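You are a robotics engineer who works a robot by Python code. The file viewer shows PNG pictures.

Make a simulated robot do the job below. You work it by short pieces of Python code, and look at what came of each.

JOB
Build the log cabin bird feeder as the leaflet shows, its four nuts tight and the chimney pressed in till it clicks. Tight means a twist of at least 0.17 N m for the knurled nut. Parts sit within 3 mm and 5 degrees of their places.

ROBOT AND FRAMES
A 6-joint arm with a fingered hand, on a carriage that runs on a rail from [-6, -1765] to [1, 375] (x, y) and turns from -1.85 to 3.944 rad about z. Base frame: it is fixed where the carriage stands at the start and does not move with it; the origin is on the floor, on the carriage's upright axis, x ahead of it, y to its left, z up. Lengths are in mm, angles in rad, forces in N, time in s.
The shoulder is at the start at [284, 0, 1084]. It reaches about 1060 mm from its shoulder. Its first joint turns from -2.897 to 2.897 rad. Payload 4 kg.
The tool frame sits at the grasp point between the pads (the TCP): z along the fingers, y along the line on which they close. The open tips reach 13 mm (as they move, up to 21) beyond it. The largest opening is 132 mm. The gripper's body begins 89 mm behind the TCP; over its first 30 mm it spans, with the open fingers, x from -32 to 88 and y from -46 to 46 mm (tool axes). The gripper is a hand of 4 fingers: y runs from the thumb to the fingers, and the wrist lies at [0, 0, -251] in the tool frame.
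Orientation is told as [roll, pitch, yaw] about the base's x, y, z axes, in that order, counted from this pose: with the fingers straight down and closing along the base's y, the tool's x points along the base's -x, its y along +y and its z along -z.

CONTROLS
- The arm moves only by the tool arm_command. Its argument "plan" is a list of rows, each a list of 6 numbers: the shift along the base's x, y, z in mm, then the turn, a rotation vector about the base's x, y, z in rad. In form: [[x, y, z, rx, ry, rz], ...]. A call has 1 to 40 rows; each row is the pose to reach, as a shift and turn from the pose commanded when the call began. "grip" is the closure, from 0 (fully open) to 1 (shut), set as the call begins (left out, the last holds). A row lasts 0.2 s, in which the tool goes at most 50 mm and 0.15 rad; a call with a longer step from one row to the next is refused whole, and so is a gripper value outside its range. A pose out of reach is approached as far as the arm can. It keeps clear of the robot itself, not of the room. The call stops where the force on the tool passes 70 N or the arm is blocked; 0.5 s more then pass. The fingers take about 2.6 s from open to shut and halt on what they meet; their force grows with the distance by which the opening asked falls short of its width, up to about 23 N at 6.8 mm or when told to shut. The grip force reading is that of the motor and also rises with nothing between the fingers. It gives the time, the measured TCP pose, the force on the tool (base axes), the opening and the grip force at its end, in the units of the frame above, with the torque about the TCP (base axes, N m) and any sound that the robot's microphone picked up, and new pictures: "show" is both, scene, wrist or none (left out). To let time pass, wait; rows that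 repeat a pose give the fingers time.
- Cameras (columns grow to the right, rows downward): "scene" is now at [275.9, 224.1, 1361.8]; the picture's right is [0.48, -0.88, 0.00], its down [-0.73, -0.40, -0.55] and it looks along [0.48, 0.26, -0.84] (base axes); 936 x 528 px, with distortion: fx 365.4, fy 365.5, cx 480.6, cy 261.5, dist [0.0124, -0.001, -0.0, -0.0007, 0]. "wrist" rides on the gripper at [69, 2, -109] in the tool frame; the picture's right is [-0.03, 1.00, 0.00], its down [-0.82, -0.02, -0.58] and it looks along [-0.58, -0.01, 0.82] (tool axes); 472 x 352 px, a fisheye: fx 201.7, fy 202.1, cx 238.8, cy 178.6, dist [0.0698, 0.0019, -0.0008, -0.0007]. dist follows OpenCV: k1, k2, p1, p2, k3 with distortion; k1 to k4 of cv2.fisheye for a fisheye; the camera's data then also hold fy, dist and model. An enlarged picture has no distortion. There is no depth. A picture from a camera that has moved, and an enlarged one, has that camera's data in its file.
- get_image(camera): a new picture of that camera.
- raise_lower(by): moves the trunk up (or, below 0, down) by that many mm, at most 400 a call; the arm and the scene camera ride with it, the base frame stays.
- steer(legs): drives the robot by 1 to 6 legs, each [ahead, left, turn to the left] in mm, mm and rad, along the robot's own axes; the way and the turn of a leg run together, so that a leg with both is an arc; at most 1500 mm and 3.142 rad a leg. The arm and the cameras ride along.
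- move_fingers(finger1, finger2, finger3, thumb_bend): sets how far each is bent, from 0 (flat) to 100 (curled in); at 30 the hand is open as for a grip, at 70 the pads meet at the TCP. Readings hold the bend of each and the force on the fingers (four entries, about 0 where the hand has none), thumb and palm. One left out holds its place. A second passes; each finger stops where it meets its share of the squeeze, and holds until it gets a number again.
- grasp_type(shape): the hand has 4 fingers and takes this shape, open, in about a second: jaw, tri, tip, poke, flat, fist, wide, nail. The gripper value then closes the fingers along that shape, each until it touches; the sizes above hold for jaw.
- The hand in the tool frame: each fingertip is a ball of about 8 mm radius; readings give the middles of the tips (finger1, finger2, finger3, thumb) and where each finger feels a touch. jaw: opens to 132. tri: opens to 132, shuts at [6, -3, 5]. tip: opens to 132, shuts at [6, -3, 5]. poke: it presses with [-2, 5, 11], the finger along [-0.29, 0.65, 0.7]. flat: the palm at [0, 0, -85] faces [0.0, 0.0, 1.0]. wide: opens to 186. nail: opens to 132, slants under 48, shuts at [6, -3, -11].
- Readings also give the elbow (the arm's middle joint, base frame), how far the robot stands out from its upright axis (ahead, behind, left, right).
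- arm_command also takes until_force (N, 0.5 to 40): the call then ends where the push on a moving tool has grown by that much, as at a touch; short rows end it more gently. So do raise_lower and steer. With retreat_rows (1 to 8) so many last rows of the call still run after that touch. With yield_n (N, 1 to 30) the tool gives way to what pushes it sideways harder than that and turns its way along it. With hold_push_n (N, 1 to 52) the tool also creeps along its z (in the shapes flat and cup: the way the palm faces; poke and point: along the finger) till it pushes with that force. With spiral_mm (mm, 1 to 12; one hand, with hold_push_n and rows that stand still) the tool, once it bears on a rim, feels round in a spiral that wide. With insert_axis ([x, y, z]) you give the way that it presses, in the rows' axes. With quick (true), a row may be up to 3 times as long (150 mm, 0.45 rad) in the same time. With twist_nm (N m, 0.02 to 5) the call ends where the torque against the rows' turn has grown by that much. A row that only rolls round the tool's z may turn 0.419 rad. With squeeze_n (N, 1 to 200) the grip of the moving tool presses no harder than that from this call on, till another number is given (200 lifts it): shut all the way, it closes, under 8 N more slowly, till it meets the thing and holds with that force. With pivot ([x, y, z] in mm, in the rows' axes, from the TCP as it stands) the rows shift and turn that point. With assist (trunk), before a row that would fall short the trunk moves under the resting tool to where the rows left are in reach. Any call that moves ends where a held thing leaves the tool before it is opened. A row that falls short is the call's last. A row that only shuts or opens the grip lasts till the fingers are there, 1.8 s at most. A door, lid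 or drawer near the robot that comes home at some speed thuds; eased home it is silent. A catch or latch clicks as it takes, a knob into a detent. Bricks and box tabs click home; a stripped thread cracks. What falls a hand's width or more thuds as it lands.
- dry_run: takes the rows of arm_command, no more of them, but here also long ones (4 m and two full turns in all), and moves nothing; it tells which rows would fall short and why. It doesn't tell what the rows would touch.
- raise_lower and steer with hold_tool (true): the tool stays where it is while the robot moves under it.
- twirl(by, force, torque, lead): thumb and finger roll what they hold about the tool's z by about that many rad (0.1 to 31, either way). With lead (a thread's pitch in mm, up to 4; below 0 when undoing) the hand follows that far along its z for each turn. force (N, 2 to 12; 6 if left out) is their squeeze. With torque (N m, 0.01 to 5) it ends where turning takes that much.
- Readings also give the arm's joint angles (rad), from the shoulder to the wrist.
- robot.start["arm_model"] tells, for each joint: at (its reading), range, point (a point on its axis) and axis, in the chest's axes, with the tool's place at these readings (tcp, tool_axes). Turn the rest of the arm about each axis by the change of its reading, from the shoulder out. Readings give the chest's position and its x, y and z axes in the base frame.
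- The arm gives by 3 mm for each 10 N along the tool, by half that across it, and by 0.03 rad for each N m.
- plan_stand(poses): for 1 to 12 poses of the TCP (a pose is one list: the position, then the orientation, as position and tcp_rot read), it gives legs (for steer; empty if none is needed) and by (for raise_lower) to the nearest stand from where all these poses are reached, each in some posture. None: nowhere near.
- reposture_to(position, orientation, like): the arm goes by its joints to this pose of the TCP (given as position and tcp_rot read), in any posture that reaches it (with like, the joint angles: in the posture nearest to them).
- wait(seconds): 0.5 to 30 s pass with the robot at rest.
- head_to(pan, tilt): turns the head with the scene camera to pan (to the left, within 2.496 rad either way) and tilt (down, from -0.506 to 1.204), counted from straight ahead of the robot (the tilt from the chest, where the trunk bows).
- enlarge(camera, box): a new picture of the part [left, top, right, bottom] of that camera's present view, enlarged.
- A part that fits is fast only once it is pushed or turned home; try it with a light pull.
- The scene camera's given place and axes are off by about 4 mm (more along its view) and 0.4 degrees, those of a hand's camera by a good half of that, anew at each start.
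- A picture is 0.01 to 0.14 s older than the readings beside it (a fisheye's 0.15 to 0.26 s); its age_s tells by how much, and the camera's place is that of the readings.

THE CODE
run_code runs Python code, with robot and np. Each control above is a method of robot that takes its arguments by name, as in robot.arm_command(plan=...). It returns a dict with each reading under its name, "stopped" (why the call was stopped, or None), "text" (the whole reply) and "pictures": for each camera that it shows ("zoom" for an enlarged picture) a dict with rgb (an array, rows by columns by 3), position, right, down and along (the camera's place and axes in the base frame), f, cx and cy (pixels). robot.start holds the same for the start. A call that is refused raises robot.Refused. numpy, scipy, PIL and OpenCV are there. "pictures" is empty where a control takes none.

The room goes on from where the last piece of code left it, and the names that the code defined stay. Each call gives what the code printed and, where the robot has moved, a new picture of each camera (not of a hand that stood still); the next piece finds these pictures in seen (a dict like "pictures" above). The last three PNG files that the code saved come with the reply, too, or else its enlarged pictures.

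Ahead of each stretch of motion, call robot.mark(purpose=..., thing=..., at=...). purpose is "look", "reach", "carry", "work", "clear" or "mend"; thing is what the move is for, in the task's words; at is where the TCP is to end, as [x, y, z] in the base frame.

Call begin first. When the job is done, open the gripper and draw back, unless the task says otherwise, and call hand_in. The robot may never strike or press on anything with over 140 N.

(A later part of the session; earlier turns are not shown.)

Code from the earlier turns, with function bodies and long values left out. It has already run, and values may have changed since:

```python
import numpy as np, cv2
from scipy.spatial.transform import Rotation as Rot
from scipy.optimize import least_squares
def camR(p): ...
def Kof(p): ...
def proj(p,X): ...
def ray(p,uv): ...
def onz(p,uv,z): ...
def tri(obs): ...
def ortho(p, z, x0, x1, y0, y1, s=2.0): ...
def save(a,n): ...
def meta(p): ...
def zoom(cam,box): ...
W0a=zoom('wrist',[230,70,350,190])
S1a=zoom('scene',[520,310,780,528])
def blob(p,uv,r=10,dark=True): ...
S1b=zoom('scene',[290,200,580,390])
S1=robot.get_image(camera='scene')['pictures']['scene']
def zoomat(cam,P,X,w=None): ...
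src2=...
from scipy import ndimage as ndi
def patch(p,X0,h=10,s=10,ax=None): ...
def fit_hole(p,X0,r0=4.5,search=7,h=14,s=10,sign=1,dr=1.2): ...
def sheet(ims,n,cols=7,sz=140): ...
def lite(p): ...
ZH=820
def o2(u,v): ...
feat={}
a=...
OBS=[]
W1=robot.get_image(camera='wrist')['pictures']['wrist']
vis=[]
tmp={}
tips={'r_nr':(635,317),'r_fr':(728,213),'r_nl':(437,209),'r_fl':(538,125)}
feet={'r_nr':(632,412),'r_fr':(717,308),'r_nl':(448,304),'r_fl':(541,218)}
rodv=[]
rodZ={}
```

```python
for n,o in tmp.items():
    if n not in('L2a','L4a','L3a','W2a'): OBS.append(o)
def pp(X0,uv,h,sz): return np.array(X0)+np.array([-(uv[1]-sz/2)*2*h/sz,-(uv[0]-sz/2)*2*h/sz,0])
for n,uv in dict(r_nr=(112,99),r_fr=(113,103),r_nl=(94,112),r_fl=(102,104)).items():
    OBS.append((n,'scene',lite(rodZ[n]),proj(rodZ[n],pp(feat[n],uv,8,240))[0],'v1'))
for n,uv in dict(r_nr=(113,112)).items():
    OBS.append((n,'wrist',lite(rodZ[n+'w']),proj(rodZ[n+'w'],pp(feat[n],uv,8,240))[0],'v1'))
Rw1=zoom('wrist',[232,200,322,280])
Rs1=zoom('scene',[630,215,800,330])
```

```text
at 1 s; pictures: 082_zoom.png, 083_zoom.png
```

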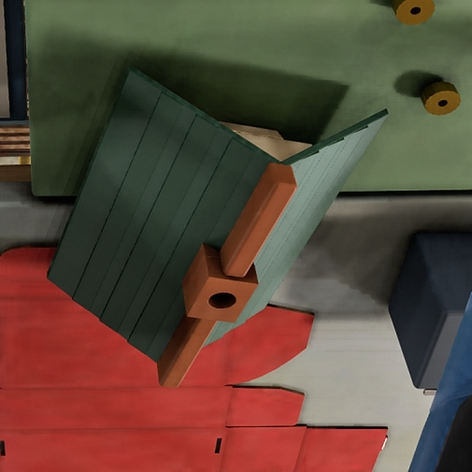

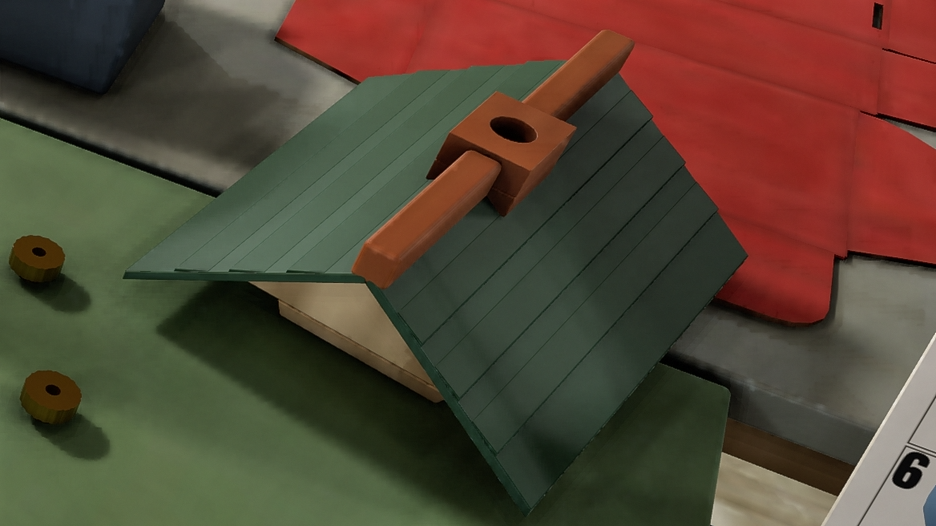

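```python
pr=dict(hole=((222,300),(513,129)),eaveNR=((131,68),(526,512)),eaveNL=((388,110),(124,275)),eaveFR=((48,277),(747,256)),ridgeN=((284,180),(377,252)),ridgeF=((171,386),(620,35)),plugR=((277,131),(279,300)))
for n,(a,b) in pr.items(): print(n,*tri([(Rw1,a),(Rs1,b)]))
print('chim',*tri([(W0a,(212,419)),(S1a,(510,103))]))
poses=[[627,75,816,0,0,0],[700,967,816,0,0,0],[700,967,960,0,0,0],[678,450,960,0,0,0],[622,530,960,0,0,-1.57],[622,530,830,0,0,-1.57],[1000,170,920,0,0,-0.2],[1000,170,1020,0,0,-0.2],[678,530,1100,0,0,-1.57],[965,336,815,0,0,0]]
print(robot.plan_stand(poses=poses)['text'])
```

```text
hole [1054.89  174.6   912.75] [0.94 0.94]
eaveNR [913.9  114.27 830.14] [0.35 0.35]
eaveNL [962.91 295.73 827.  ] [0.53 0.53]
eaveFR [1138.63   55.48  836.29] [0.52 0.52]
ridgeN [945.05 205.2  902.27] [1.79 1.79]
ridgeF [1160.43  145.83  915.28] [1.07 1.07]
plugR [1008.72  229.34  807.33] [3.49 3.49]
chim [767.55 194.03 853.13] [0.4 0.4]
legs: None
by: None
at 1 s; pictures: scene, wrist
```

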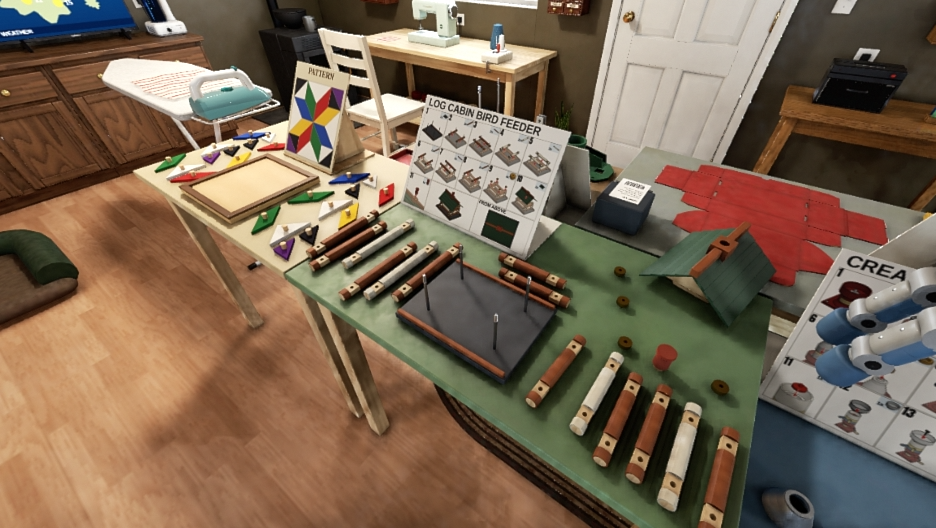

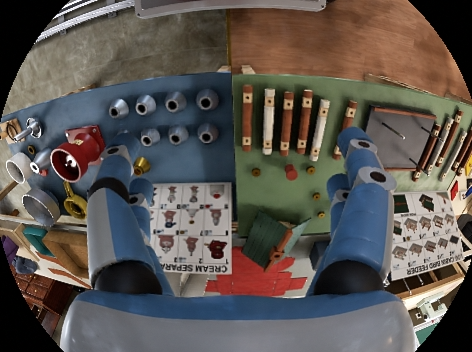

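```python
print(robot.plan_stand(poses=poses[:6]+poses[8:])['text'])
AM=robot.start['arm_model']
def fk(q):
    R=np.eye(3); t=np.zeros(3); pts=[]
    for i in range(7):
        a=np.array(AM['axis'][i]); p=np.array(AM['point'][i]); pts.append(R@p+t)
        if np.linalg.norm(a)<.5: continue
        Ri=Rot.from_rotvec(a/np.linalg.norm(a)*(q[i]-AM['at'][i])).as_matrix()
        t=t+R@(p-Ri@p); R=R@Ri
    return R@np.array(AM['tcp'])+t, R@np.array(AM['tool_axes']).T, pts
R0=np.diag([-1.,1,-1])
def Rtool(rpy): return Rot.from_euler('xyz',rpy).as_matrix()@R0
def ik(P,rpy,chest,head=0.):
    Rc=Rot.from_euler('z',head).as_matrix(); Pl=Rc.T@(np.array(P)-chest); Rl=Rc.T@Rtool(rpy)
    az=np.arctan2(Pl[1],Pl[0]); idx=[0,1,3,4,5,6]
    def f(x):
        q=np.zeros(7); q[idx]=x; p,R,_=fk(q); return np.r_[p-Pl,300*Rot.from_matrix(R@Rl.T).as_rotvec()]
    s=least_squares(f,[-az,.5,1.8,0,.8,az-(rpy[2]-head)-np.pi/2]); q=np.zeros(7); q[idx]=s.x
    return q,np.linalg.norm(s.fun)
for ch,hd in [((284,375,1084),0)]:
    for p in poses+[[622,450,920,0,0,0],[1055,175,900,0,0,-0.26]]:
        q,e=ik(p[:3],p[3:],np.array(ch),hd); print(p,q,round(e,1))
```

```text
legs: [[1.3, 371.6, 0.0], [0.0, 0.0, 0.262]]
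by: -100.0
[627, 75, 816, 0, 0, 0] [ 0.72  0.63  0.    2.14  0.    0.37 -2.29] 0.0
[700, 967, 816, 0, 0, 0] [-0.96  1.08  0.    1.1  -0.    0.96 -0.61] 0.0
[700, 967, 960, 0, 0, 0] [-0.96  0.91  0.    1.04 -0.    1.19 -0.61] 0.0
[678, 450, 960, 0, 0, 0] [-0.19  0.24  0.    2.25 -0.    0.65 -1.38] 0.0
[622, 530, 960, 0, 0, -1.57] [-0.43  0.19  0.    2.33 -0.    0.62  0.43] 0.0
[622, 530, 830, 0, 0, -1.57] [-0.43  0.5   0.    2.39  0.    0.25  0.43] 0.0
[1000, 170, 920, 0, 0, -0.2] [ 0.28  1.01  0.    0.94 -0.    1.19 -1.65] 0.0
[1000, 170, 1020, 0, 0, -0.2] [ 0.28  0.95  0.    0.8  -0.    1.39 -1.65] 0.0
[678, 530, 1100, 0, 0, -1.57] [-0.37  0.09  0.    2.   -0.    1.05  0.37] 0.0
[965, 336, 815, 0, 0, 0] [ 0.06  0.98  0.    1.32 -0.    0.84 -1.63] 0.0
[622, 450, 920, 0, 0, 0] [-0.22  0.24  0.    2.43  0.    0.48 -1.35] 0.0
[1055, 175, 900, 0, 0, -0.26] [ 0.25  1.29  0.    0.41 -0.    1.44 -1.56] 0.0
at 1 s; pictures: scene, wrist
```

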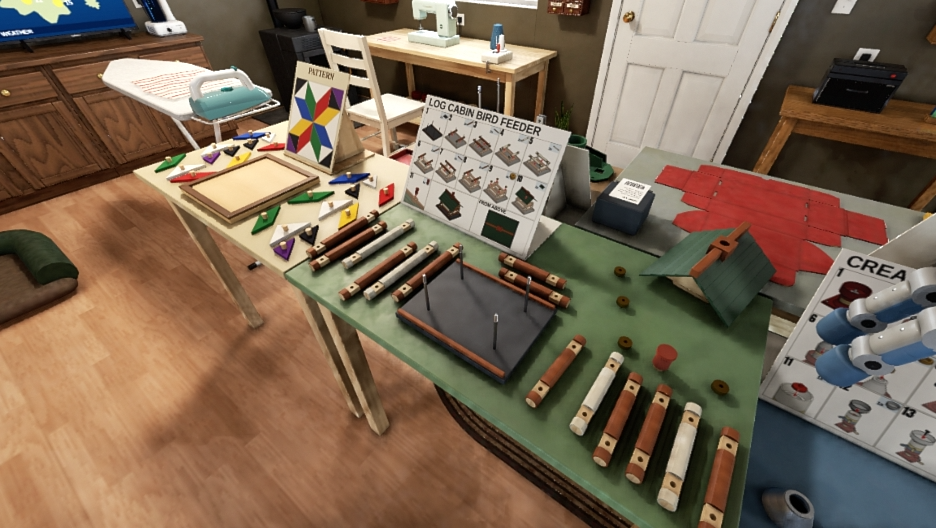

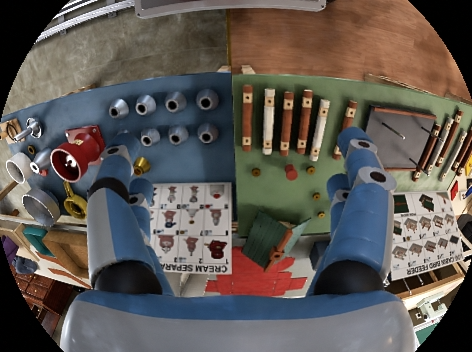

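```python
cur=np.array([536.9,57.8,1176.5])
for dy in (340,372):
  for p in poses[:6]+poses[8:]+[[622,450,920,0,0,0],[622,450,920,0,0,-1.57],[655,338,816,0,0,0],[1055,175,900,0,0,-0.26],[1055,175,930,0,0,-0.26]]:
    d=np.array(p[:3])-[0,dy,0]-cur
    r=robot.dry_run(plan=[[*d,0,0,p[5]]]); print(dy,p,r['text'].replace('\n',' | ')[:250])
```

```text
340 [627, 75, 816, 0, 0, 0] every row is in reach | fingertips at the last pose, as now bent (base frame): [[609.0, -191.0, 811.0], [645.0, -191.0, 811.0], [645.0, -339.0, 811.0], [609.0, -339.0, 811.0]]
340 [700, 967, 816, 0, 0, 0] every row is in reach | fingertips at the last pose, as now bent (base frame): [[682.0, 701.0, 811.0], [718.0, 701.0, 811.0], [718.0, 553.0, 811.0], [682.0, 553.0, 811.0]]
340 [700, 967, 960, 0, 0, 0] every row is in reach | fingertips at the last pose, as now bent (base frame): [[682.0, 701.0, 955.0], [718.0, 701.0, 955.0], [718.0, 553.0, 955.0], [682.0, 553.0, 955.0]]
340 [678, 450, 960, 0, 0, 0] every row is in reach | fingertips at the last pose, as now bent (base frame): [[660.0, 184.0, 955.0], [696.0, 184.0, 955.0], [696.0, 36.0, 955.0], [660.0, 36.0, 955.0]]
340 [622, 530, 960, 0, 0, -1.57] every row is in reach | fingertips at the last pose, as now bent (base frame): [[696.0, 208.0, 955.0], [696.0, 172.0, 955.0], [548.0, 172.0, 955.0], [548.0, 208.0, 955.0]]
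340 [622, 530, 830, 0, 0, -1.57] every row is in reach | fingertips at the last pose, as now bent (base frame): [[696.0, 208.0, 825.0], [696.0, 172.0, 825.0], [548.0, 172.0, 825.0], [548.0, 208.0, 825.0]]
340 [678, 530, 1100, 0, 0, -1.57] every row is in reach | fingertips at the last pose, as now bent (base frame): [[752.0, 208.0, 1095.0], [752.0, 172.0, 1095.0], [604.0, 172.0, 1095.0], [604.0, 208.0, 1095.0]]
340 [965, 336, 815, 0, 0, 0] every row is in reach | fingertips at the last pose, as now bent (base frame): [[947.0, 70.0, 810.0], [983.0, 70.0, 810.0], [983.0, -78.0, 810.0], [947.0, -78.0, 810.0]]
340 [622, 450, 920, 0, 0, 0] every row is in reach | fingertips at the last pose, as now bent (base frame): [[604.0, 184.0, 915.0], [640.0, 184.0, 915.0], [640.0, 36.0, 915.0], [604.0, 36.0, 915.0]]
340 [622, 450, 920, 0, 0, -1.57] every row is in reach | fingertips at the last pose, as now bent (base frame): [[696.0, 128.0, 915.0], [696.0, 92.0, 915.0], [548.0, 92.0, 915.0], [548.0, 128.0, 915.0]]
340 [655, 338, 816, 0, 0, 0] every row is in reach | fingertips at the last pose, as now bent (base frame): [[637.0, 72.0, 811.0], [673.0, 72.0, 811.0], [673.0, -76.0, 811.0], [637.0, -76.0, 811.0]]
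340 [1055, 175, 900, 0, 0, -0.26] every row is in reach | fingertips at the last pose, as now bent (base frame): [[1057.0, -89.0, 895.0], [1092.0, -98.0, 895.0], [1054.0, -241.0, 895.0], [1019.0, -232.0, 895.0]]
340 [1055, 175, 930, 0, 0, -0.26] every row is in reach | fingertips at the last pose, as now bent (base frame): [[1057.0, -89.0, 925.0], [1092.0, -98.0, 925.0], [1054.0, -241.0, 925.0], [1019.0, -232.0, 925.0]]
372 [627, 75, 816, 0, 0, 0] every row is in reach | fingertips at the last pose, as now bent (base frame): [[609.0, -223.0, 811.0], [645.0, -223.0, 811.0], [645.0, -371.0, 811.0], [609.0, -371.0, 811.0]]
372 [700, 967, 816, 0, 0, 0] every row is in reach | fingertips at the last pose, as now bent (base frame): [[682.0, 669.0, 811.0], [718.0, 669.0, 811.0], [718.0, 521.0, 811.0], [682.0, 521.0, 811.0]]
372 [700, 967, 960, 0, 0, 0] every row is in reach | fingertips at the last pose, as now bent (base frame): [[682.0, 669.0, 955.0], [718.0, 669.0, 955.0], [718.0, 521.0, 955.0], [682.0, 521.0, 955.0]]
372 [678, 450, 960, 0, 0, 0] every row is in reach | fingertips at the last pose, as now bent (base frame): [[660.0, 152.0, 955.0], [696.0, 152.0, 955.0], [696.0, 4.0, 955.0], [660.0, 4.0, 955.0]]
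372 [622, 530, 960, 0, 0, -1.57] every row is in reach | fingertips at the last pose, as now bent (base frame): [[696.0, 176.0, 955.0], [696.0, 140.0, 955.0], [548.0, 140.0, 955.0], [548.0, 176.0, 955.0]]
372 [622, 530, 830, 0, 0, -1.57] every row is in reach | fingertips at the last pose, as now bent (base frame): [[696.0, 176.0, 825.0], [696.0, 140.0, 825.0], [548.0, 140.0, 825.0], [548.0, 176.0, 825.0]]
372 [678, 530, 1100, 0, 0, -1.57] every row is in reach | fingertips at the last pose, as now bent (base frame): [[752.0, 176.0, 1095.0], [752.0, 140.0, 1095.0], [604.0, 140.0, 1095.0], [604.0, 176.0, 1095.0]]
372 [965, 336, 815, 0, 0, 0] every row is in reach | fingertips at the last pose, as now bent (base frame): [[947.0, 38.0, 810.0], [983.0, 38.0, 810.0], [983.0, -110.0, 810.0], [947.0, -110.0, 810.0]]
372 [622, 450, 920, 0, 0, 0] every row is in reach | fingertips at the last pose, as now bent (base frame): [[604.0, 152.0, 915.0], [640.0, 152.0, 915.0], [640.0, 4.0, 915.0], [604.0, 4.0, 915.0]]
372 [622, 450, 920, 0, 0, -1.57] every row is in reach | fingertips at the last pose, as now bent (base frame): [[696.0, 96.0, 915.0], [696.0, 60.0, 915.0], [548.0, 60.0, 915.0], [548.0, 96.0, 915.0]]
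372 [655, 338, 816, 0, 0, 0] every row is in reach | fingertips at the last pose, as now bent (base frame): [[637.0, 40.0, 811.0], [673.0, 40.0, 811.0], [673.0, -108.0, 811.0], [637.0, -108.0, 811.0]]
372 [1055, 175, 900, 0, 0, -0.26] every row is in reach | fingertips at the last pose, as now bent (base frame): [[1057.0, -121.0, 895.0], [1092.0, -130.0, 895.0], [1054.0, -273.0, 895.0], [1019.0, -264.0, 895.0]]
372 [1055, 175, 930, 0, 0, -0.26] every row is in reach | fingertips at the last pose, as now bent (base frame): [[1057.0, -121.0, 925.0], [1092.0, -130.0, 925.0], [1054.0, -273.0, 925.0], [1019.0, -264.0, 925.0]]
at 1 s; pictures: scene, wrist
```

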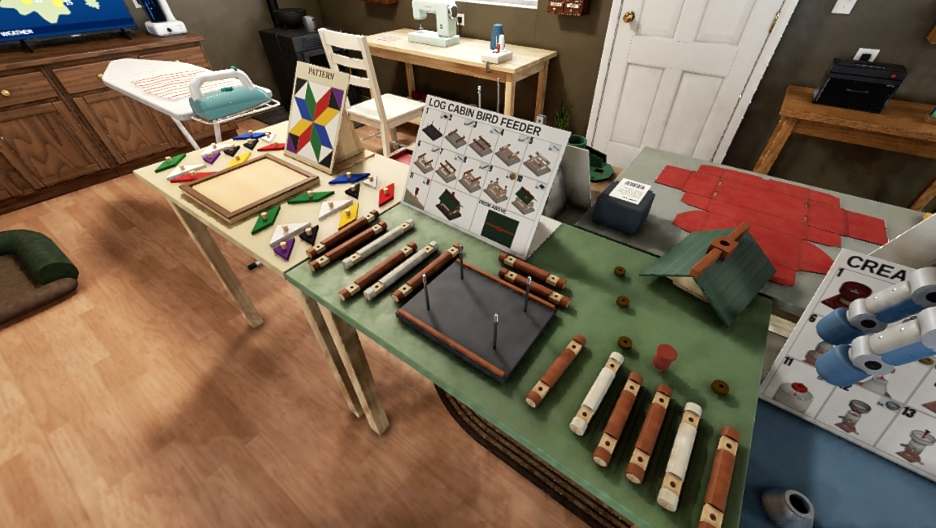

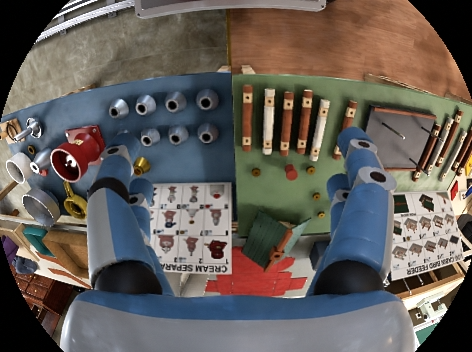

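```python
robot.mark(purpose='reach',thing='first short brown log',at=[537,388,1176])
r=robot.steer(legs=[[0,330,0]])
print(r['text'])
r=robot.head_to(pan=-0.05,tilt=0.9)
print(r['text']); print(meta(r['pictures']['scene']))
```

```text
time: 3.5
position: [538.3, 392.4, 1176.9]
tcp_rot: [0.001, 0.001, -0.001]
wrist_force: [-0.7, -0.3, 0.1]
moment: [-0.02, -0.01, 0.0]
grip_width: 131.9
grip_force: 0.1
shape: jaw
bend: [30.0, 30.0, 30.0, 30.0]
finger forces: [0.1, 0.0, 0.0, 0.1, 0.1, 0.1]
fingertips: [[17.6, 73.1, 5.6], [-18.2, 74.3, 5.0], [-18.2, -73.9, 4.8], [17.8, -73.6, 5.2]]
joint angles: [-0.225, -0.36, 0.0, 2.217, 0.0, 1.285, -1.346]
elbow: [173.7, 308.3, 1493.8]
trunk travel left (down, up): [-400.0, 228.0]
robot x, y, heading: [3.4, 331.6, -0.001]
stands out: [585.0, 300.0, 295.0, 2329.0]
chest position: [285.0, 334.3, 1083.8]
chest axes: [[1.0, -0.0017, 0.0], [0.0017, 1.0, 0.0], [0.0, 0.0, 1.0]]
head pan, tilt: [0.62, 0.721]
time: 5.0
position: [537.7, 392.4, 1176.3]
tcp_rot: [0.001, 0.001, -0.001]
wrist_force: [0.3, 0.8, -0.4]
moment: [-0.02, 0.0, -0.01]
grip_width: 131.9
grip_force: 0.0
shape: jaw
bend: [30.0, 30.0, 30.0, 30.0]
finger forces: [0.0, 0.0, 0.0, 0.0, 0.1, 0.0]
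fingertips: [[17.6, 73.1, 5.6], [-18.2, 74.3, 5.0], [-18.2, -73.9, 4.8], [17.8, -73.6, 5.2]]
joint angles: [-0.223, -0.36, 0.0, 2.217, 0.0, 1.285, -1.347]
elbow: [176.5, 311.2, 1494.3]
trunk travel left (down, up): [-400.0, 228.0]
robot x, y, heading: [2.0, 333.6, -0.002]
stands out: [585.0, 300.0, 271.0, 2330.0]
chest position: [284.6, 335.2, 1085.2]
chest axes: [[1.0, -0.0017, 0.0], [0.0017, 1.0, 0.0], [0.0, 0.0, 1.0]]
head pan, tilt: [-0.051, 0.901]
{'position': [291.1, 520.8, 1368.4], 'right': [-0.0521, -0.9986, 0.0], 'down': [-0.7831, 0.0409, -0.6205], 'along': [0.6197, -0.0324, -0.7842], 'f': 365.4, 'cx': 480.6, 'cy': 261.5, 'fy': 365.5, 'dist': [0.0124, -0.001, -0.0, -0.0007, 0.0], 'model': 'radial', 'age_s': 0.049}
at 5 s; pictures: scene, wrist
```

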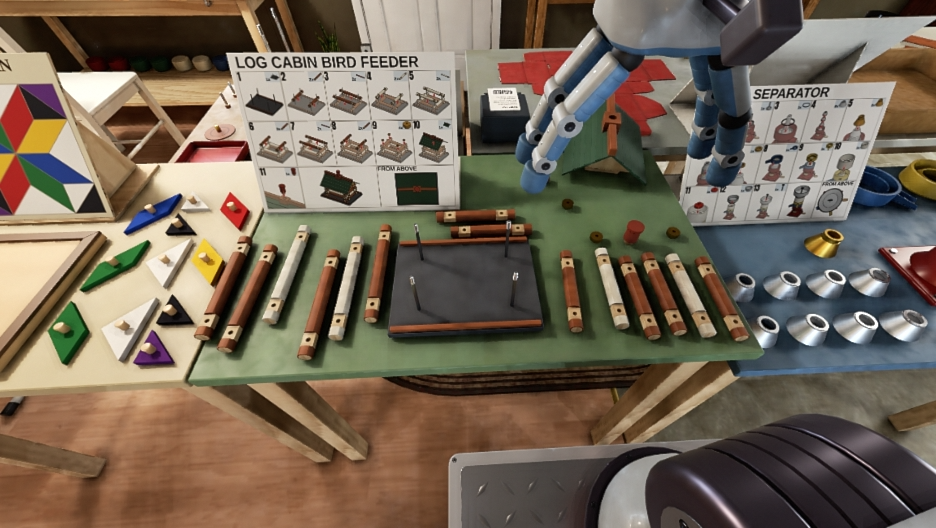

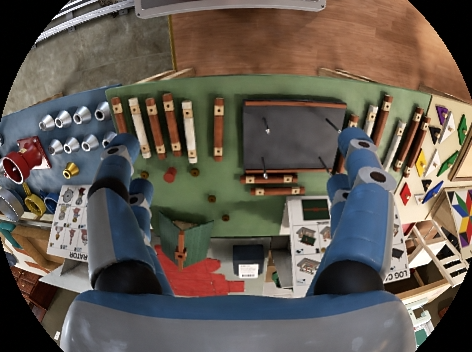

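```python
S2=robot.get_image(camera='scene')['pictures']['scene']; W2=robot.get_image(camera='wrist')['pictures']['wrist']
print(meta(S2)); print(meta(W2))
vis=[];tmp={}
for cam,P in (('scene',S2),('wrist',W2)):
  for n,X in feat.items():
    if n[0]=='r': continue
    Z=zoomat(cam,P,X,60 if cam=='wrist' else None)
    try: Xc,r,e,v=fit_hole(Z,X,r0=3.3 if n[0]=='n' else 3.9,search=7)
    except Exception as ex: print(n,ex); continue
    vis.append(v); ok=e<0.1 and abs(r-(3.3 if n[0]=='n' else 3.9))<0.15
    print(cam,n,Xc-X,round(r,2),round(e,3),ok)
    if ok: tmp[n,cam]=(n,cam,lite(Z),proj(Z,Xc)[0],'v2')
sheet(vis,'sh.png',16,80)
rodv=[];rodZ={}
for cam,P in (('scene',S2),('wrist',W2)):
  for n in tips:
    Z=zoomat(cam,P,feat[n],60 if cam=='wrist' else None); rodZ[n,cam]=Z; rodv.append(patch(Z,feat[n],8,20))
sheet(rodv,'rod.png',4,240)
```

```text
{'position': [291.1, 520.8, 1368.4], 'right': [-0.0521, -0.9986, 0.0], 'down': [-0.7831, 0.0409, -0.6205], 'along': [0.6197, -0.0324, -0.7842], 'f': 365.4, 'cx': 480.6, 'cy': 261.5, 'fy': 365.5, 'dist': [0.0124, -0.001, -0.0, -0.0007, 0.0], 'model': 'radial', 'age_s': 0.049}
{'position': [468.7, 393.8, 1286.7], 'right': [0.0272, 0.9996, 0.0002], 'down': [0.8158, -0.0224, 0.578], 'along': [0.5778, -0.0155, -0.8161], 'f': 201.7, 'cx': 238.8, 'cy': 178.6, 'fy': 202.1, 'dist': [0.0698, 0.0019, -0.0008, -0.0007], 'model': 'fisheye', 'age_s': 0.209}
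scene s1a [ 1.63 -0.34  0.  ] 3.82 0.053 True
scene s1b [ 1.67 -0.37  0.  ] 3.83 0.052 True
scene w1a [ 1.67 -0.49  0.  ] 3.84 0.047 True
scene w1b [ 1.72 -0.49  0.  ] 3.86 0.051 True
scene s2a [ 1.7  -0.63  0.  ] 3.86 0.048 True
scene s2b [ 1.8  -0.64  0.  ] 3.84 0.049 True
scene s3a [ 1.81 -0.79  0.  ] 3.83 0.037 True
scene s3b [ 1.92 -0.75  0.  ] 3.86 0.049 True
scene w2a [ 1.87 -0.81  0.  ] 3.87 0.046 True
scene w2b [ 1.97 -0.83  0.  ] 3.87 0.048 True
scene s4a [ 1.93 -0.99  0.  ] 3.87 0.054 True
scene s4b [ 2.06 -0.94  0.  ] 3.86 0.037 True
scene s5a [ 2.2  -1.04  0.  ] 3.87 0.047 True
scene s5b [ 2.35 -1.08  0.  ] 3.92 0.047 True
scene s6a [ 2.27 -1.05  0.  ] 3.88 0.052 True
scene s6b [ 2.51 -1.01  0.  ] 3.91 0.053 True
scene L1a [ 2.35 -1.21  0.  ] 3.92 0.047 True
scene L1b [ 2.64 -1.01  0.  ] 3.93 0.038 True
scene W1a [ 2.49 -1.16  0.  ] 3.94 0.05 True
scene W1b [ 2.66 -1.06  0.  ] 3.96 0.029 True
scene L2a [ 2.55 -1.13  0.  ] 3.96 0.047 True
scene L2b [ 2.71 -1.01  0.  ] 3.95 0.041 True
scene W2a [ 2.74 -0.99  0.  ] 3.96 0.048 True
scene W2b [ 3.09 -0.76  0.  ] 3.97 0.047 True
scene L3a [ 2.7  -0.86  0.  ] 3.98 0.052 True
scene L3b [ 3.03 -0.71  0.  ] 3.96 0.045 True
scene L4a [ 2.86 -0.71  0.  ] 3.98 0.042 True
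scene L4b [ 3.21 -0.5   0.  ] 3.98 0.045 True
scene n1 [ 1.62 -0.06  0.  ] 3.32 0.027 True
scene n2 [ 1.84 -0.37  0.  ] 3.31 0.025 True
scene n3 [ 2.06 -0.43  0.  ] 3.35 0.028 True
scene n4 [0.62 6.75 0.  ] 3.28 0.474 False
wrist s1a [1.96 3.23 0.  ] 3.8 0.05 True
wrist s1b [ -1.52 -10.43   0.  ] 12.33 0.255 False
wrist w1a [2.02 2.72 0.  ] 3.8 0.027 True
wrist w1b [1.24 2.55 0.  ] 3.83 0.053 True
wrist s2a [2.09 2.22 0.  ] 3.79 0.07 True
wrist s2b [1.02 2.02 0.  ] 3.78 0.048 True
wrist s3a [2.22 1.76 0.  ] 3.8 0.055 True
wrist s3b [1.22 1.63 0.  ] 3.82 0.075 True
wrist w2a [1.92 1.17 0.  ] 3.79 0.051 True
wrist w2b [1.01 1.14 0.  ] 3.8 0.064 True
wrist s4a [1.87 0.2  0.  ] 3.79 0.046 True
wrist s4b [1.11 0.29 0.  ] 3.85 0.051 True
wrist s5a [ 0.27 -0.63  0.  ] 3.82 0.042 True
wrist s5b [ 0.33 -1.77  0.  ] 3.89 0.051 True
wrist s6a [-0.15 -1.11  0.  ] 3.8 0.067 True
wrist s6b [ 0.16 -1.97  0.  ] 3.9 0.088 True
wrist L1a [ 1.88 -3.61  0.  ] 3.98 0.048 True
wrist L1b [2.74 0.78 0.  ] 12.52 0.196 False
wrist W1a [ 2.12 -4.3   0.  ] 3.92 0.051 True
wrist W1b [-12.71 -20.59   0.  ] 34.23 0.35 False
wrist L2a [ 2.38 -4.84  0.  ] 3.92 0.05 True
wrist L2b [ 0.54 -7.88  0.  ] 2.84 0.755 False
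wrist W2a [ 1.96 -5.27  0.  ] 3.93 0.063 True
wrist W2b [ 11.6  -13.02   0.  ] 20.65 0.228 False
wrist L3a [ 2.27 -6.32  0.  ] 3.89 0.058 True
wrist L3b [ 0.89 -5.87  0.  ] 3.92 0.051 True
wrist L4a [ 2.21 -6.54  0.  ] 3.87 0.052 True
wrist L4b [ 0.87 -6.21  0.  ] 3.92 0.046 True
wrist n1 [0.53 2.86 0.  ] 3.28 0.026 True
wrist n2 [0.42 1.13 0.  ] 3.29 0.028 True
wrist n3 [-0.12  0.63  0.  ] 3.33 0.062 True
wrist n4 [-0.5  0.3  0. ] 3.28 0.051 True
at 5 s; pictures: sh.png, rod.png
```

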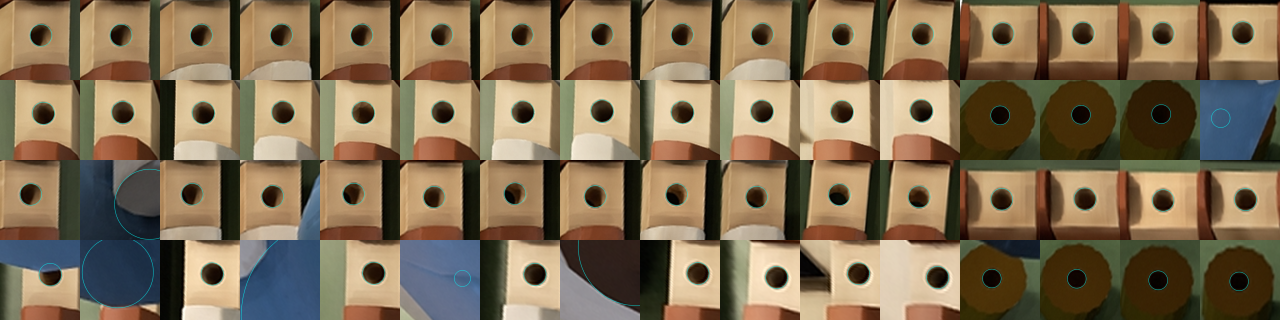

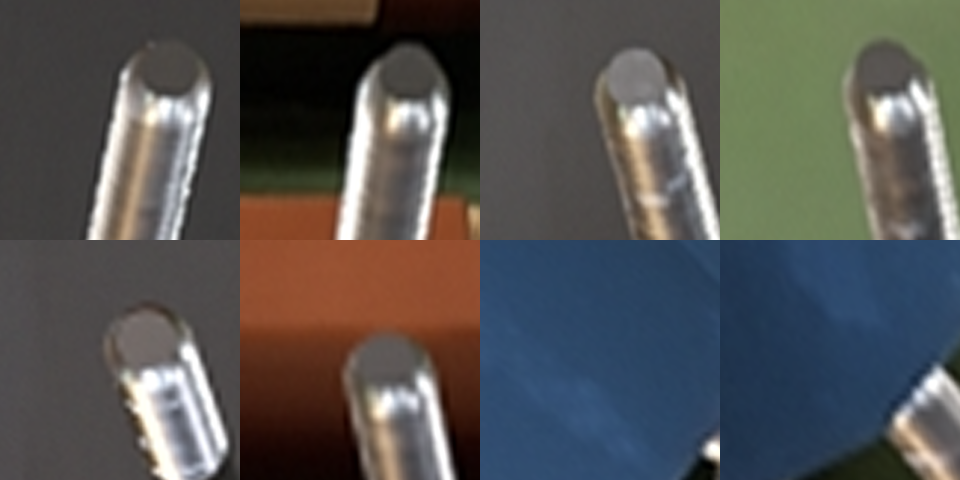

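```python
del tmp['L1a','wrist']
OBS+=list(tmp.values())
for (n,cam),uv in {('r_nr','scene'):(168,67),('r_fr','scene'):(168,72),('r_nl','scene'):(155,76),('r_fl','scene'):(165,66),('r_nr','wrist'):(147,100),('r_fr','wrist'):(148,121)}.items():
    Z=rodZ[n,cam]; OBS.append((n,cam,lite(Z),proj(Z,pp(feat[n],uv,8,240))[0],'v2'))
src3='''
def corr(p,m,vw=None):
    # m: 3 shift (camera axes), 3 turn (camera axes), 1 focal scale ; vw: 6 per-view
    R=camR(p); q=dict(p); d=np.array(m[:6],float)+(0 if vw is None else vw)
    q['position']=np.array(p['position'],float)+R.T@d[:3]
    R2=Rot.from_rotvec(d[3:6]).as_matrix().T@R
    q['right'],q['down'],q['along']=R2
    q['f']=p['f']*(1+m[6]); 
    if 'fy' in p: q['fy']=p['fy']*(1+m[6])
    return q
def bundle(OBS,feat,fs=1e-4,verbose=True,extra=None):
    names=[n for n in feat if any(o[0]==n for o in OBS)]; views=sorted({(o[1],o[4]) for o in OBS})
    ni={n:i for i,n in enumerate(names)}; vi={v:i for i,v in enumerate(views)}
    x0=np.r_[np.zeros(14+6*len(views)),np.array([feat[n] for n in names]).ravel()]
    pos=np.array([o[2]['position'] for o in OBS],float); Rs=np.array([camR(o[2]) for o in OBS])
    xy=np.array([[(o[3][0]-o[2]['cx'])/o[2]['f'],(o[3][1]-o[2]['cy'])/o[2].get('fy',o[2]['f'])] for o in OBS])
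    ci=np.array([0 if o[1]=='scene' else 1 for o in OBS]); vv=np.array([vi[o[1],o[4]] for o in OBS]); nn=np.array([ni[o[0]] for o in OBS])
    sig=np.array([0.00025 if o[1]=='scene' else 0.0005 for o in OBS])
    def un(x): return x[:14].reshape(2,7),x[14:14+6*len(views)].reshape(-1,6),x[14+6*len(views):].reshape(-1,3)
    def ro(x):
        M,V,X=un(x); d=M[ci,:6]+V[vv]
        c=np.einsum('nij,nj->ni',Rs,X[nn]-pos)-d[:,:3]
        c=Rot.from_rotvec(d[:,3:]).inv().apply(c)
        u=np.c_[xy/(1+M[ci,6])[:,None],np.ones(len(xy))]; u/=np.linalg.norm(u,axis=1)[:,None]
        return c/np.linalg.norm(c,axis=1)[:,None]-u, np.linalg.norm(c,axis=1)
    def f(x):
        M,V,X=un(x); e,_=ro(x); F={n:X[i] for n,i in ni.items()}
        r=[(e/sig[:,None]).ravel(),M[0,:3]/4,M[0,3:6]/.007,M[1,:3]/2.5,M[1,3:6]/.004,M[:,6]/fs,(V[:,:3]/.4).ravel(),(V[:,3:]/.0007).ravel()]
        hz=np.array([F[n][2] for n in names if n[0] in 'swLW']); r.append((hz-hz.mean())/.1)
        for g in 'nr':
            hz=np.array([F[n][2] for n in names if n[0]==g]); r.append((hz-hz.mean())/.1)
        r.append([(np.linalg.norm(F[n]-F[n[:-1]+'b'])-(110 if n[0] in 'sw' else 160))/.1 for n in names if n[-1]=='a' and n[:-1]+'b' in F])
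        D=lambda a,b:np.linalg.norm(F['r_'+a]-F['r_'+b])
        r.append(np.array([D('nr','fr')-110,D('nl','fl')-110,D('nr','nl')-160,D('fr','fl')-160,D('nr','fl')-D('fr','nl')])/.1)
        if extra: r.append(extra(F,M))
        return np.concatenate(r)
    s=least_squares(f,x0,x_scale='jac',loss='soft_l1',f_scale=2.5); M,V,X=un(s.x); e,dist=ro(s.x); em=np.linalg.norm(e,axis=1)*dist
    if verbose:
        print('cost',round(s.cost,1),'n',len(s.fun))
        for i in range(2): print(M[i,:3],np.degrees(M[i,3:6]),round(M[i,6],4))
        for v in views: print(v,V[vi[v],:3],V[vi[v],3:]*1000,'rms mm',np.sqrt((em[vv==vi[v]]**2).mean()).round(2),'max',em[vv==vi[v]].max().round(2))
    return M,{v:V[i] for v,i in vi.items()},{n:X[i] for n,i in ni.items()}
'''
open('hlp.py','a').write(src3); exec(src3)
M,V,F=bundle(OBS,feat)
for n in F: print(n,F[n])
M_,V_,F_=bundle(OBS,feat,fs=0.005)
for n in ['r_nr','r_fl','s1a','L4b','n1']: print(n,F_[n])
```

```text
cost 6.9 n 438
[0.61 3.47 3.17] [ 0.07  0.13 -0.04] -0.0
[-1.95 -0.97 -2.54] [ 0.03 -0.07  0.02] -0.0
('scene', 'v1') [0.09 0.02 0.1 ] [-0.03 -0.    0.06] rms mm 0.04 max 0.09
('scene', 'v2') [-0.09  0.01 -0.07] [ 0.05  0.03 -0.07] rms mm 0.04 max 0.09
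('wrist', 'v1') [-0.27  0.   -0.01] [-0.12 -0.51  0.37] rms mm 0.09 max 0.2
('wrist', 'v2') [ 0.21 -0.03 -0.05] [ 0.13  0.47 -0.36] rms mm 0.09 max 0.16
s1a [571.41  75.43 819.16]
s1b [681.38  72.87 819.16]
w1a [580.52 126.79 819.15]
w1b [690.52 126.62 819.16]
s2a [586.62 172.8  819.17]
s2b [696.61 172.57 819.15]
s3a [580.72 218.78 819.16]
s3b [690.71 218.58 819.16]
w2a [602.53 264.08 819.16]
w2b [712.46 260.11 819.16]
s4a [600.34 341.21 819.17]
s4b [709.89 331.25 819.16]
s5a [806.08 415.36 819.17]
s5b [806.27 525.36 819.16]
s6a [850.95 445.07 819.17]
s6b [850.99 555.08 819.16]
L1a [637.23 689.45 819.16]
L1b [797.2  686.85 819.16]
W1a [607.05 742.14 819.17]
W1b [767.02 739.3  819.16]
L2a [574.83 783.8  819.16]
L2b [734.8  780.6  819.16]
W2a [643.89 858.71 819.17]
W2b [803.78 852.78 819.16]
L3a [594.62 912.64 819.16]
L3b [754.48 905.93 819.16]
L4a [619.1  959.42 819.16]
L4b [779.08 961.71 819.16]
n1 [781.04  98.76 818.4 ]
n2 [776.93 258.46 818.41]
n3 [877.19 297.02 818.41]
n4 [964.33 334.24 818.41]
r_nr [622.03 447.72 915.28]
r_fr [732.04 447.34 915.27]
r_nl [622.57 607.71 915.26]
r_fl [732.58 607.32 915.26]
cost 6.8 n 438
[0.65 3.33 3.12] [ 0.07  0.13 -0.04] -0.0002
[-1.98 -0.79 -2.28] [ 0.04 -0.07  0.02] -0.001
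('scene', 'v1') [0.08 0.02 0.1 ] [-0.03 -0.    0.07] rms mm 0.04 max 0.09
('scene', 'v2') [-0.07  0.01 -0.07] [ 0.04  0.02 -0.07] rms mm 0.04 max 0.09
('wrist', 'v1') [-0.26  0.01 -0.02] [-0.11 -0.54  0.38] rms mm 0.09 max 0.19
('wrist', 'v2') [ 0.21 -0.03 -0.03] [ 0.13  0.5  -0.37] rms mm 0.09 max 0.17
r_nr [622.04 447.68 915.49]
r_fl [732.57 607.29 915.48]
s1a [571.4   75.39 819.4 ]
L4b [779.04 961.69 819.4 ]
n1 [780.99  98.71 818.68]
at 5 s; pictures: none, as the robot has not moved
```

```python
feat=F.copy()
def C(p,cam,vw=None): return corr(p,M[0 if cam=='scene' else 1],vw)
r=robot.get_image(camera='scene'); print(r['text'][:400])
pos=np.array([537.7,392.4,1176.3]); R=Rtool([.001,.001,-.001])
ft=np.array([[17.6, 73.1, 5.6], [-18.2, 74.3, 5.0], [-18.2, -73.9, 4.8], [17.8, -73.6, 5.2]])
Zf=zoom('scene',[470,90,630,200]); 
Zg=zoom('scene',[640,90,800,200]); 
ims=[]
for Z in (Zf,Zg):
    im=Z['rgb'].copy(); Zc=C(Z,'scene')
    for t in ft:
        X=pos+R@t; uv=proj(Zc,X)[0]; rad=8*Z['f']/((X-Z['position'])@Z['along'])
        cv2.circle(im,(int(uv[0]),int(uv[1])),int(rad),(255,255,0),1)
    ims.append(im)
save(ims[0],'a.png'); save(ims[1],'b.png')
Zh=zoom('scene',[370,200,560,350]); save(Zh['rgb'],'c.png')
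```

```text
taken
at 5 s; pictures: a.png, b.png, c.png
```

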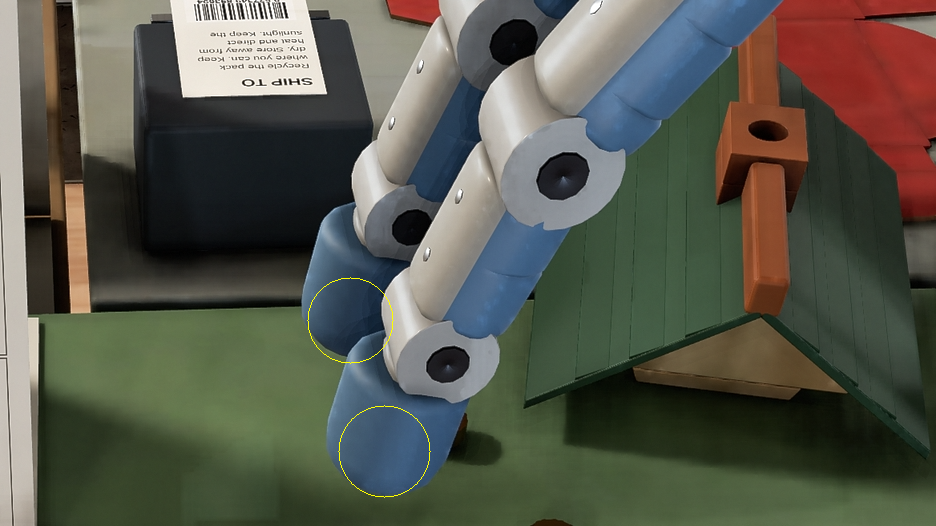

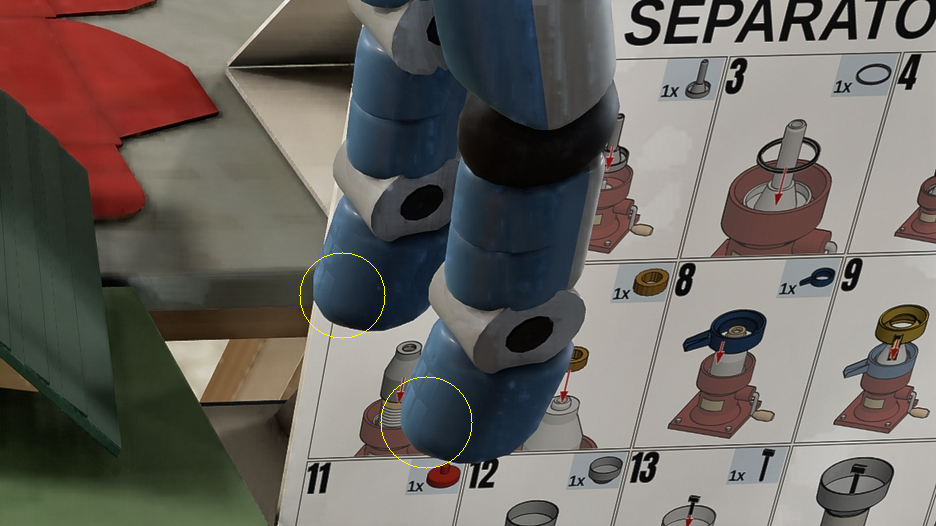

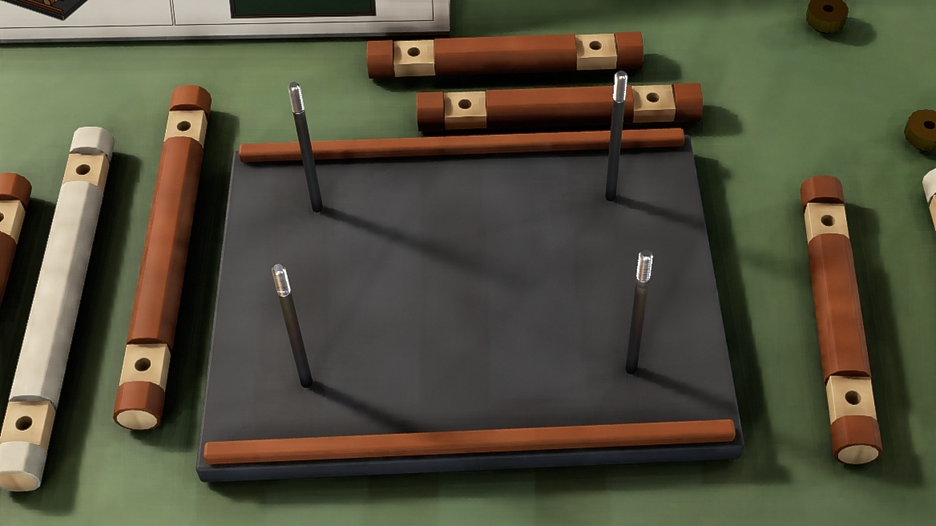

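```python
ims=[]
for box in ([85,120,175,210],[315,115,405,205]):
    Z=zoom('wrist',box); im=Z['rgb'].copy(); Zc=C(Z,'wrist')
    for t in ft:
        X=pos+R@t
        a=np.linspace(0,2*np.pi,40); d=X-Zc['position']; d/=np.linalg.norm(d); u=np.cross(d,[0,0,1.]); u/=np.linalg.norm(u); v=np.cross(d,u)
        uv=proj(Zc,X+8*(np.outer(np.cos(a),u)+np.outer(np.sin(a),v)))
        cv2.polylines(im,[uv.astype(np.int32)],True,(255,255,0),1)
    ims.append(im)
save(np.hstack(ims),'a.png')
Zc=C(Zh,'scene',V['scene','v2'])
for n,uv in dict(r_nr=(632,369),r_fr=(611,198),r_nl=(306,384),r_fl=(317,208)).items():
    d=ray(Zc,uv); o=Zc['position']; t=((F[n]-o)[:2]@d[:2])/(d[:2]@d[:2]); print(n,o+t*d)
for uv in [(196,468),(744,445),(690,137),(236,152)]: print(onz(Zc,uv,813))
```

```text
r_nr [621.88 447.05 819.23]
r_fr [731.96 446.85 818.46]
r_nl [622.48 608.05 817.76]
r_fl [732.53 607.57 819.21]
[581.85 658.49 813.  ]
[580.51 396.97 813.  ]
[779.29 396.24 813.  ]
[781.06 656.6  813.  ]
at 5 s; pictures: a.png
```

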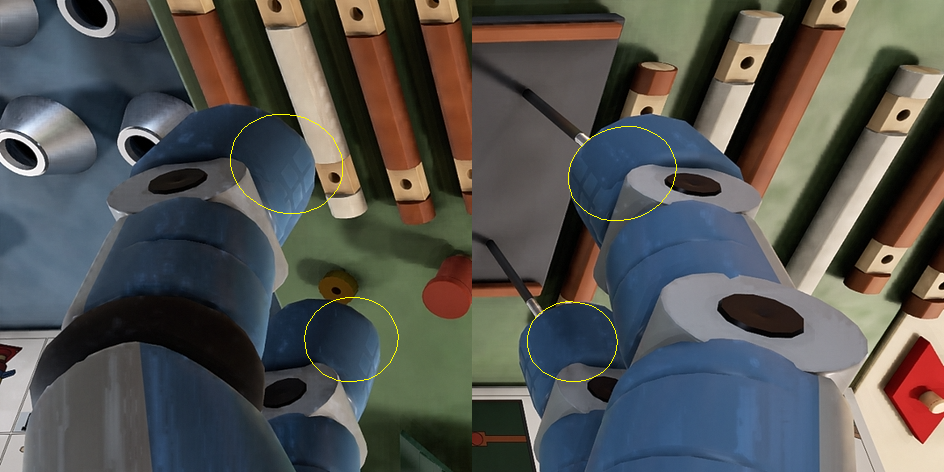

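```python
src4='''
class St: pass
if 'G' not in globals():
    G=St(); G.cmd=np.array([537.7,392.4,1176.5]); G.R=Rot.identity(); G.last=None; G.log=[]
def rep(r,tag=''):
    G.last=r; G.log.append({k:v for k,v in r.items() if k not in('pictures',)})
    print(tag,'t',r['time'],'pos',r['position'],'rot',r['tcp_rot'],'F',r['wrist_force'],'M',r['moment'],'w',r['grip_width'],'gf',r['grip_force'],'STOP: '+str(r['stopped']) if r['stopped'] else '')
    known=('time','position','tcp_rot','wrist_force','moment','grip_width','grip_force','shape','bend','finger forces','fingertips','joint angles','elbow','trunk travel left (down, up)','robot x, y, heading','stands out','chest position','chest axes','head pan, tilt','stopped','text','pictures')
    for k in r:
        if k not in known: print('   ',k,r[k])
def resync(r):
    G.cmd=np.array(r['position'],float); G.R=Rot.from_euler('xyz',r['tcp_rot'])
def yaw_now(): return G.R.as_euler('xyz')[2]
def rows_for(wps,vmax=46,wmax=0.14,acc=16,rad=25,vend=None):
    # wps: x,y,z,yaw[,roll,pitch]; rounded corners, eased speed
    e=G.R.as_euler('xyz'); P=[np.r_[G.cmd,e[2],e[0],e[1]]]+[np.r_[w,np.zeros(6-len(w))].astype(float) for w in wps]
    sc=np.array([1,1,1,vmax/wmax,vmax/wmax,vmax/wmax]); P=[p*sc for p in P]
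    nrm=lambda d:np.maximum(np.linalg.norm(d[...,:3],axis=-1),np.linalg.norm(d[...,3:],axis=-1))
    pts=[P[0]]
    for i in range(1,len(P)-1):
        a,b,c=P[i-1],P[i],P[i+1]; la,lc=nrm(b-a),nrm(c-b); r_=rad[i-1] if hasattr(rad,'__len__') else rad
        if la<1e-6 or lc<1e-6: continue
        ra,rc=(r_ if hasattr(r_,'__len__') else (r_,r_))
        p0=b+(a-b)*min(ra/la,.5); p2=b+(c-b)*min(rc/lc,.5)
        for t in np.linspace(0,1,12): pts.append((1-t)**2*p0+2*t*(1-t)*b+t*t*p2)
    pts.append(P[-1]); pts=np.array(pts); s=np.r_[0,np.cumsum(nrm(np.diff(pts,axis=0)))]; L=s[-1]
    if L<1e-6: st=np.array([0.])
    else:
        ae=vend or acc
        for n in range(1,200):
            k=np.arange(n); v=np.minimum(np.minimum(acc*(k+.6),ae*(n-k-.4)),vmax)
            if v.sum()>=L: break
        st=np.cumsum(v)*L/v.sum()
    Q=np.stack([np.interp(st,s,pts[:,j]) for j in range(6)],1)/sc
    return [[*(q[:3]-G.cmd),*(Rot.from_euler('xyz',[q[4],q[5],q[3]])*G.R.inv()).as_rotvec()] for q in Q]
def send(rows,tag='',**kw):
    rows=[[float(round(v,5)) for v in r] for r in rows]
    r=robot.arm_command(plan=rows,**kw)
    if r['stopped'] or any(k in kw for k in('hold_push_n','yield_n','spiral_mm')): resync(r)
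    else:
        G.cmd=G.cmd+np.array(rows[-1][:3]); G.R=Rot.from_rotvec(rows[-1][3:])*G.R
    rep(r,tag); return r
def go(wps,tag='',vmax=46,acc=16,rad=25,vend=None,hold=0,**kw):
    rows=rows_for(wps,vmax=vmax,acc=acc,rad=rad,vend=vend); rows+= [rows[-1]]*hold
    return send(rows,tag,**kw)
def still(n=1,tag='',**kw): return send([[0]*6]*n,tag,**kw)
def gw(w): return float(np.clip(1-w/132,0,1))
def logpose(n):
    a,b=feat[n+'a'],feat[n+'b']; c=(a+b)/2; return c,np.arctan2(b[1]-a[1],b[0]-a[0])
def pics():
    return robot.get_image(camera='scene')['pictures']['scene'],robot.get_image(camera='wrist')['pictures']['wrist']
'''
open('hlp.py','a').write(src4); exec(src4)
c,yw=logpose('s4'); print(c,yw)
robot.mark(purpose='reach',thing='short brown log (step 2)',at=[c[0],c[1],818])
r=go([[c[0],c[1],960,yw],[c[0],c[1],865,yw]],rad=70,grip=gw(36),vend=10)
print(r['fingertips'],r['bend'],G.cmd)
```

```text
[655.11 336.23 819.17] -0.09065241040192194
 t 7.8 pos [655.2, 335.5, 865.7] rot [0.002, -0.001, -0.091] F [-0.6, -0.5, 0.6] M [0.01, -0.01, 0.01] w 35.6 gf 0.2 
    joints allow a turn about the tool's z of [4.363, -1.571]
[[18.2, 26.3, 4.6], [-18.2, 26.6, 4.7], [-17.9, -25.4, 4.7], [18.1, -25.8, 5.9]] [59.0, 59.0, 59.0, 59.0] [655.11 336.23 865.  ]
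at 8 s; pictures: scene, wrist
```

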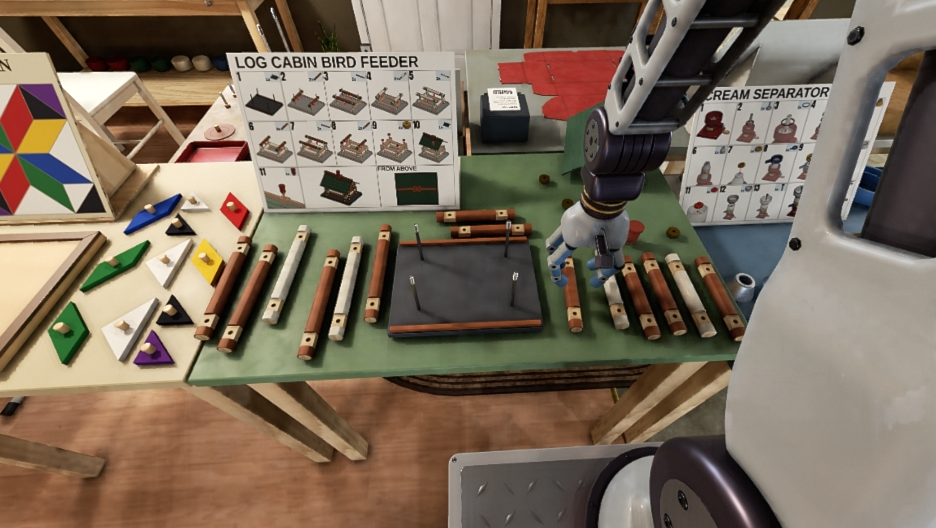

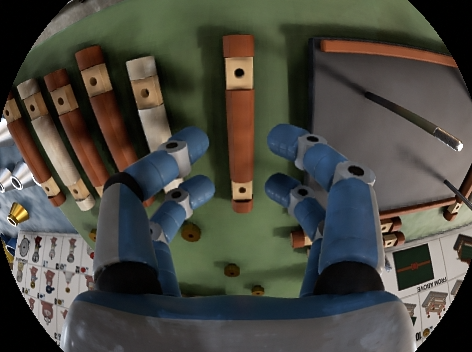

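```python
S3,W3=pics(); r3=G.last
pos=np.array(r3['position']); R=Rtool(r3['tcp_rot']); ft=np.array(r3['fingertips'])
def ball(im,Zc,X,rad=8,col=(255,255,0)):
    a=np.linspace(0,2*np.pi,40); d=X-Zc['position']; d/=np.linalg.norm(d); u=np.cross(d,[0,1,0.]); u/=np.linalg.norm(u); v=np.cross(d,u)
    uv=proj(Zc,X+rad*(np.outer(np.cos(a),u)+np.outer(np.sin(a),v)))
    cv2.polylines(im,[(uv*16).astype(np.int32)],True,col,1,cv2.LINE_AA,4)
ftn=np.array([[18,25.8,5],[-18,25.8,5],[-18,-25.8,5],[18,-25.8,5]])
Z=zoom('scene',[535,205,645,295]); im=Z['rgb'].copy(); Zs3=Z
for t in ftn: ball(im,C(Z,'scene',V['scene','v2']),pos+R@t)
save(im,'a.png')
ims=[]
for box in ([130,115,230,215],[250,115,350,215]):
    Z=zoom('wrist',box); im=Z['rgb'].copy()
    for t in ftn: ball(im,C(Z,'wrist'),pos+R@t)
    ims.append(im)
save(np.hstack(ims),'b.png')
def see(names,cam,P,view,add=True,w=None,search=5):
    vis=[];out={}
    for n in names:
        X=feat[n]; Z=zoomat(cam,C(P,cam),X,w or (70 if cam=='wrist' else None)); Zc=C(Z,cam); r0=3.3 if n[0]=='n' else 3.85
        try: Xc,r,e,v=fit_hole(Zc,X,r0=r0,search=search)
        except Exception as ex: print(n,ex); continue
        vis.append(v); ok=e<0.1 and abs(r-r0)<0.2
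        print(cam,n,Xc-X,round(r,2),round(e,3),ok)
        if ok:
            out[n]=Xc
            if add: OBS.append((n,cam,lite(Z),proj(Zc,Xc)[0],view))
    return out,vis
out,vis=see(['s4a','s4b','w2a','s3a','s2a','w1a','s1a','n2','n3','n4','s5a'],'wrist',W3,'v3')
sheet(vis,'sh.png',11,90)
```

```text
wrist s4a [ 0.67 -0.69  0.  ] 3.6 0.05 False
wrist s4b [-0.27 -0.59  0.  ] 3.81 0.045 True
wrist w2a [ 0.86 -0.    0.  ] 3.79 0.025 True
wrist s3a [0.99 0.27 0.  ] 3.82 0.022 True
wrist s2a [0.98 0.54 0.  ] 3.84 0.032 True
wrist w1a [1.02 0.65 0.  ] 3.91 0.046 True
wrist s1a [0.96 0.77 0.  ] 3.89 0.049 True
wrist n2 [-0.67  0.01  0.  ] 3.31 0.046 True
wrist n3 [-1.73 -0.34  0.  ] 3.29 0.03 True
wrist n4 [-2.73 -0.7   0.  ] 3.27 0.028 True
wrist s5a [-4.67 -3.04  0.  ] 3.18 0.308 False
at 8 s; pictures: a.png, b.png, sh.png
```

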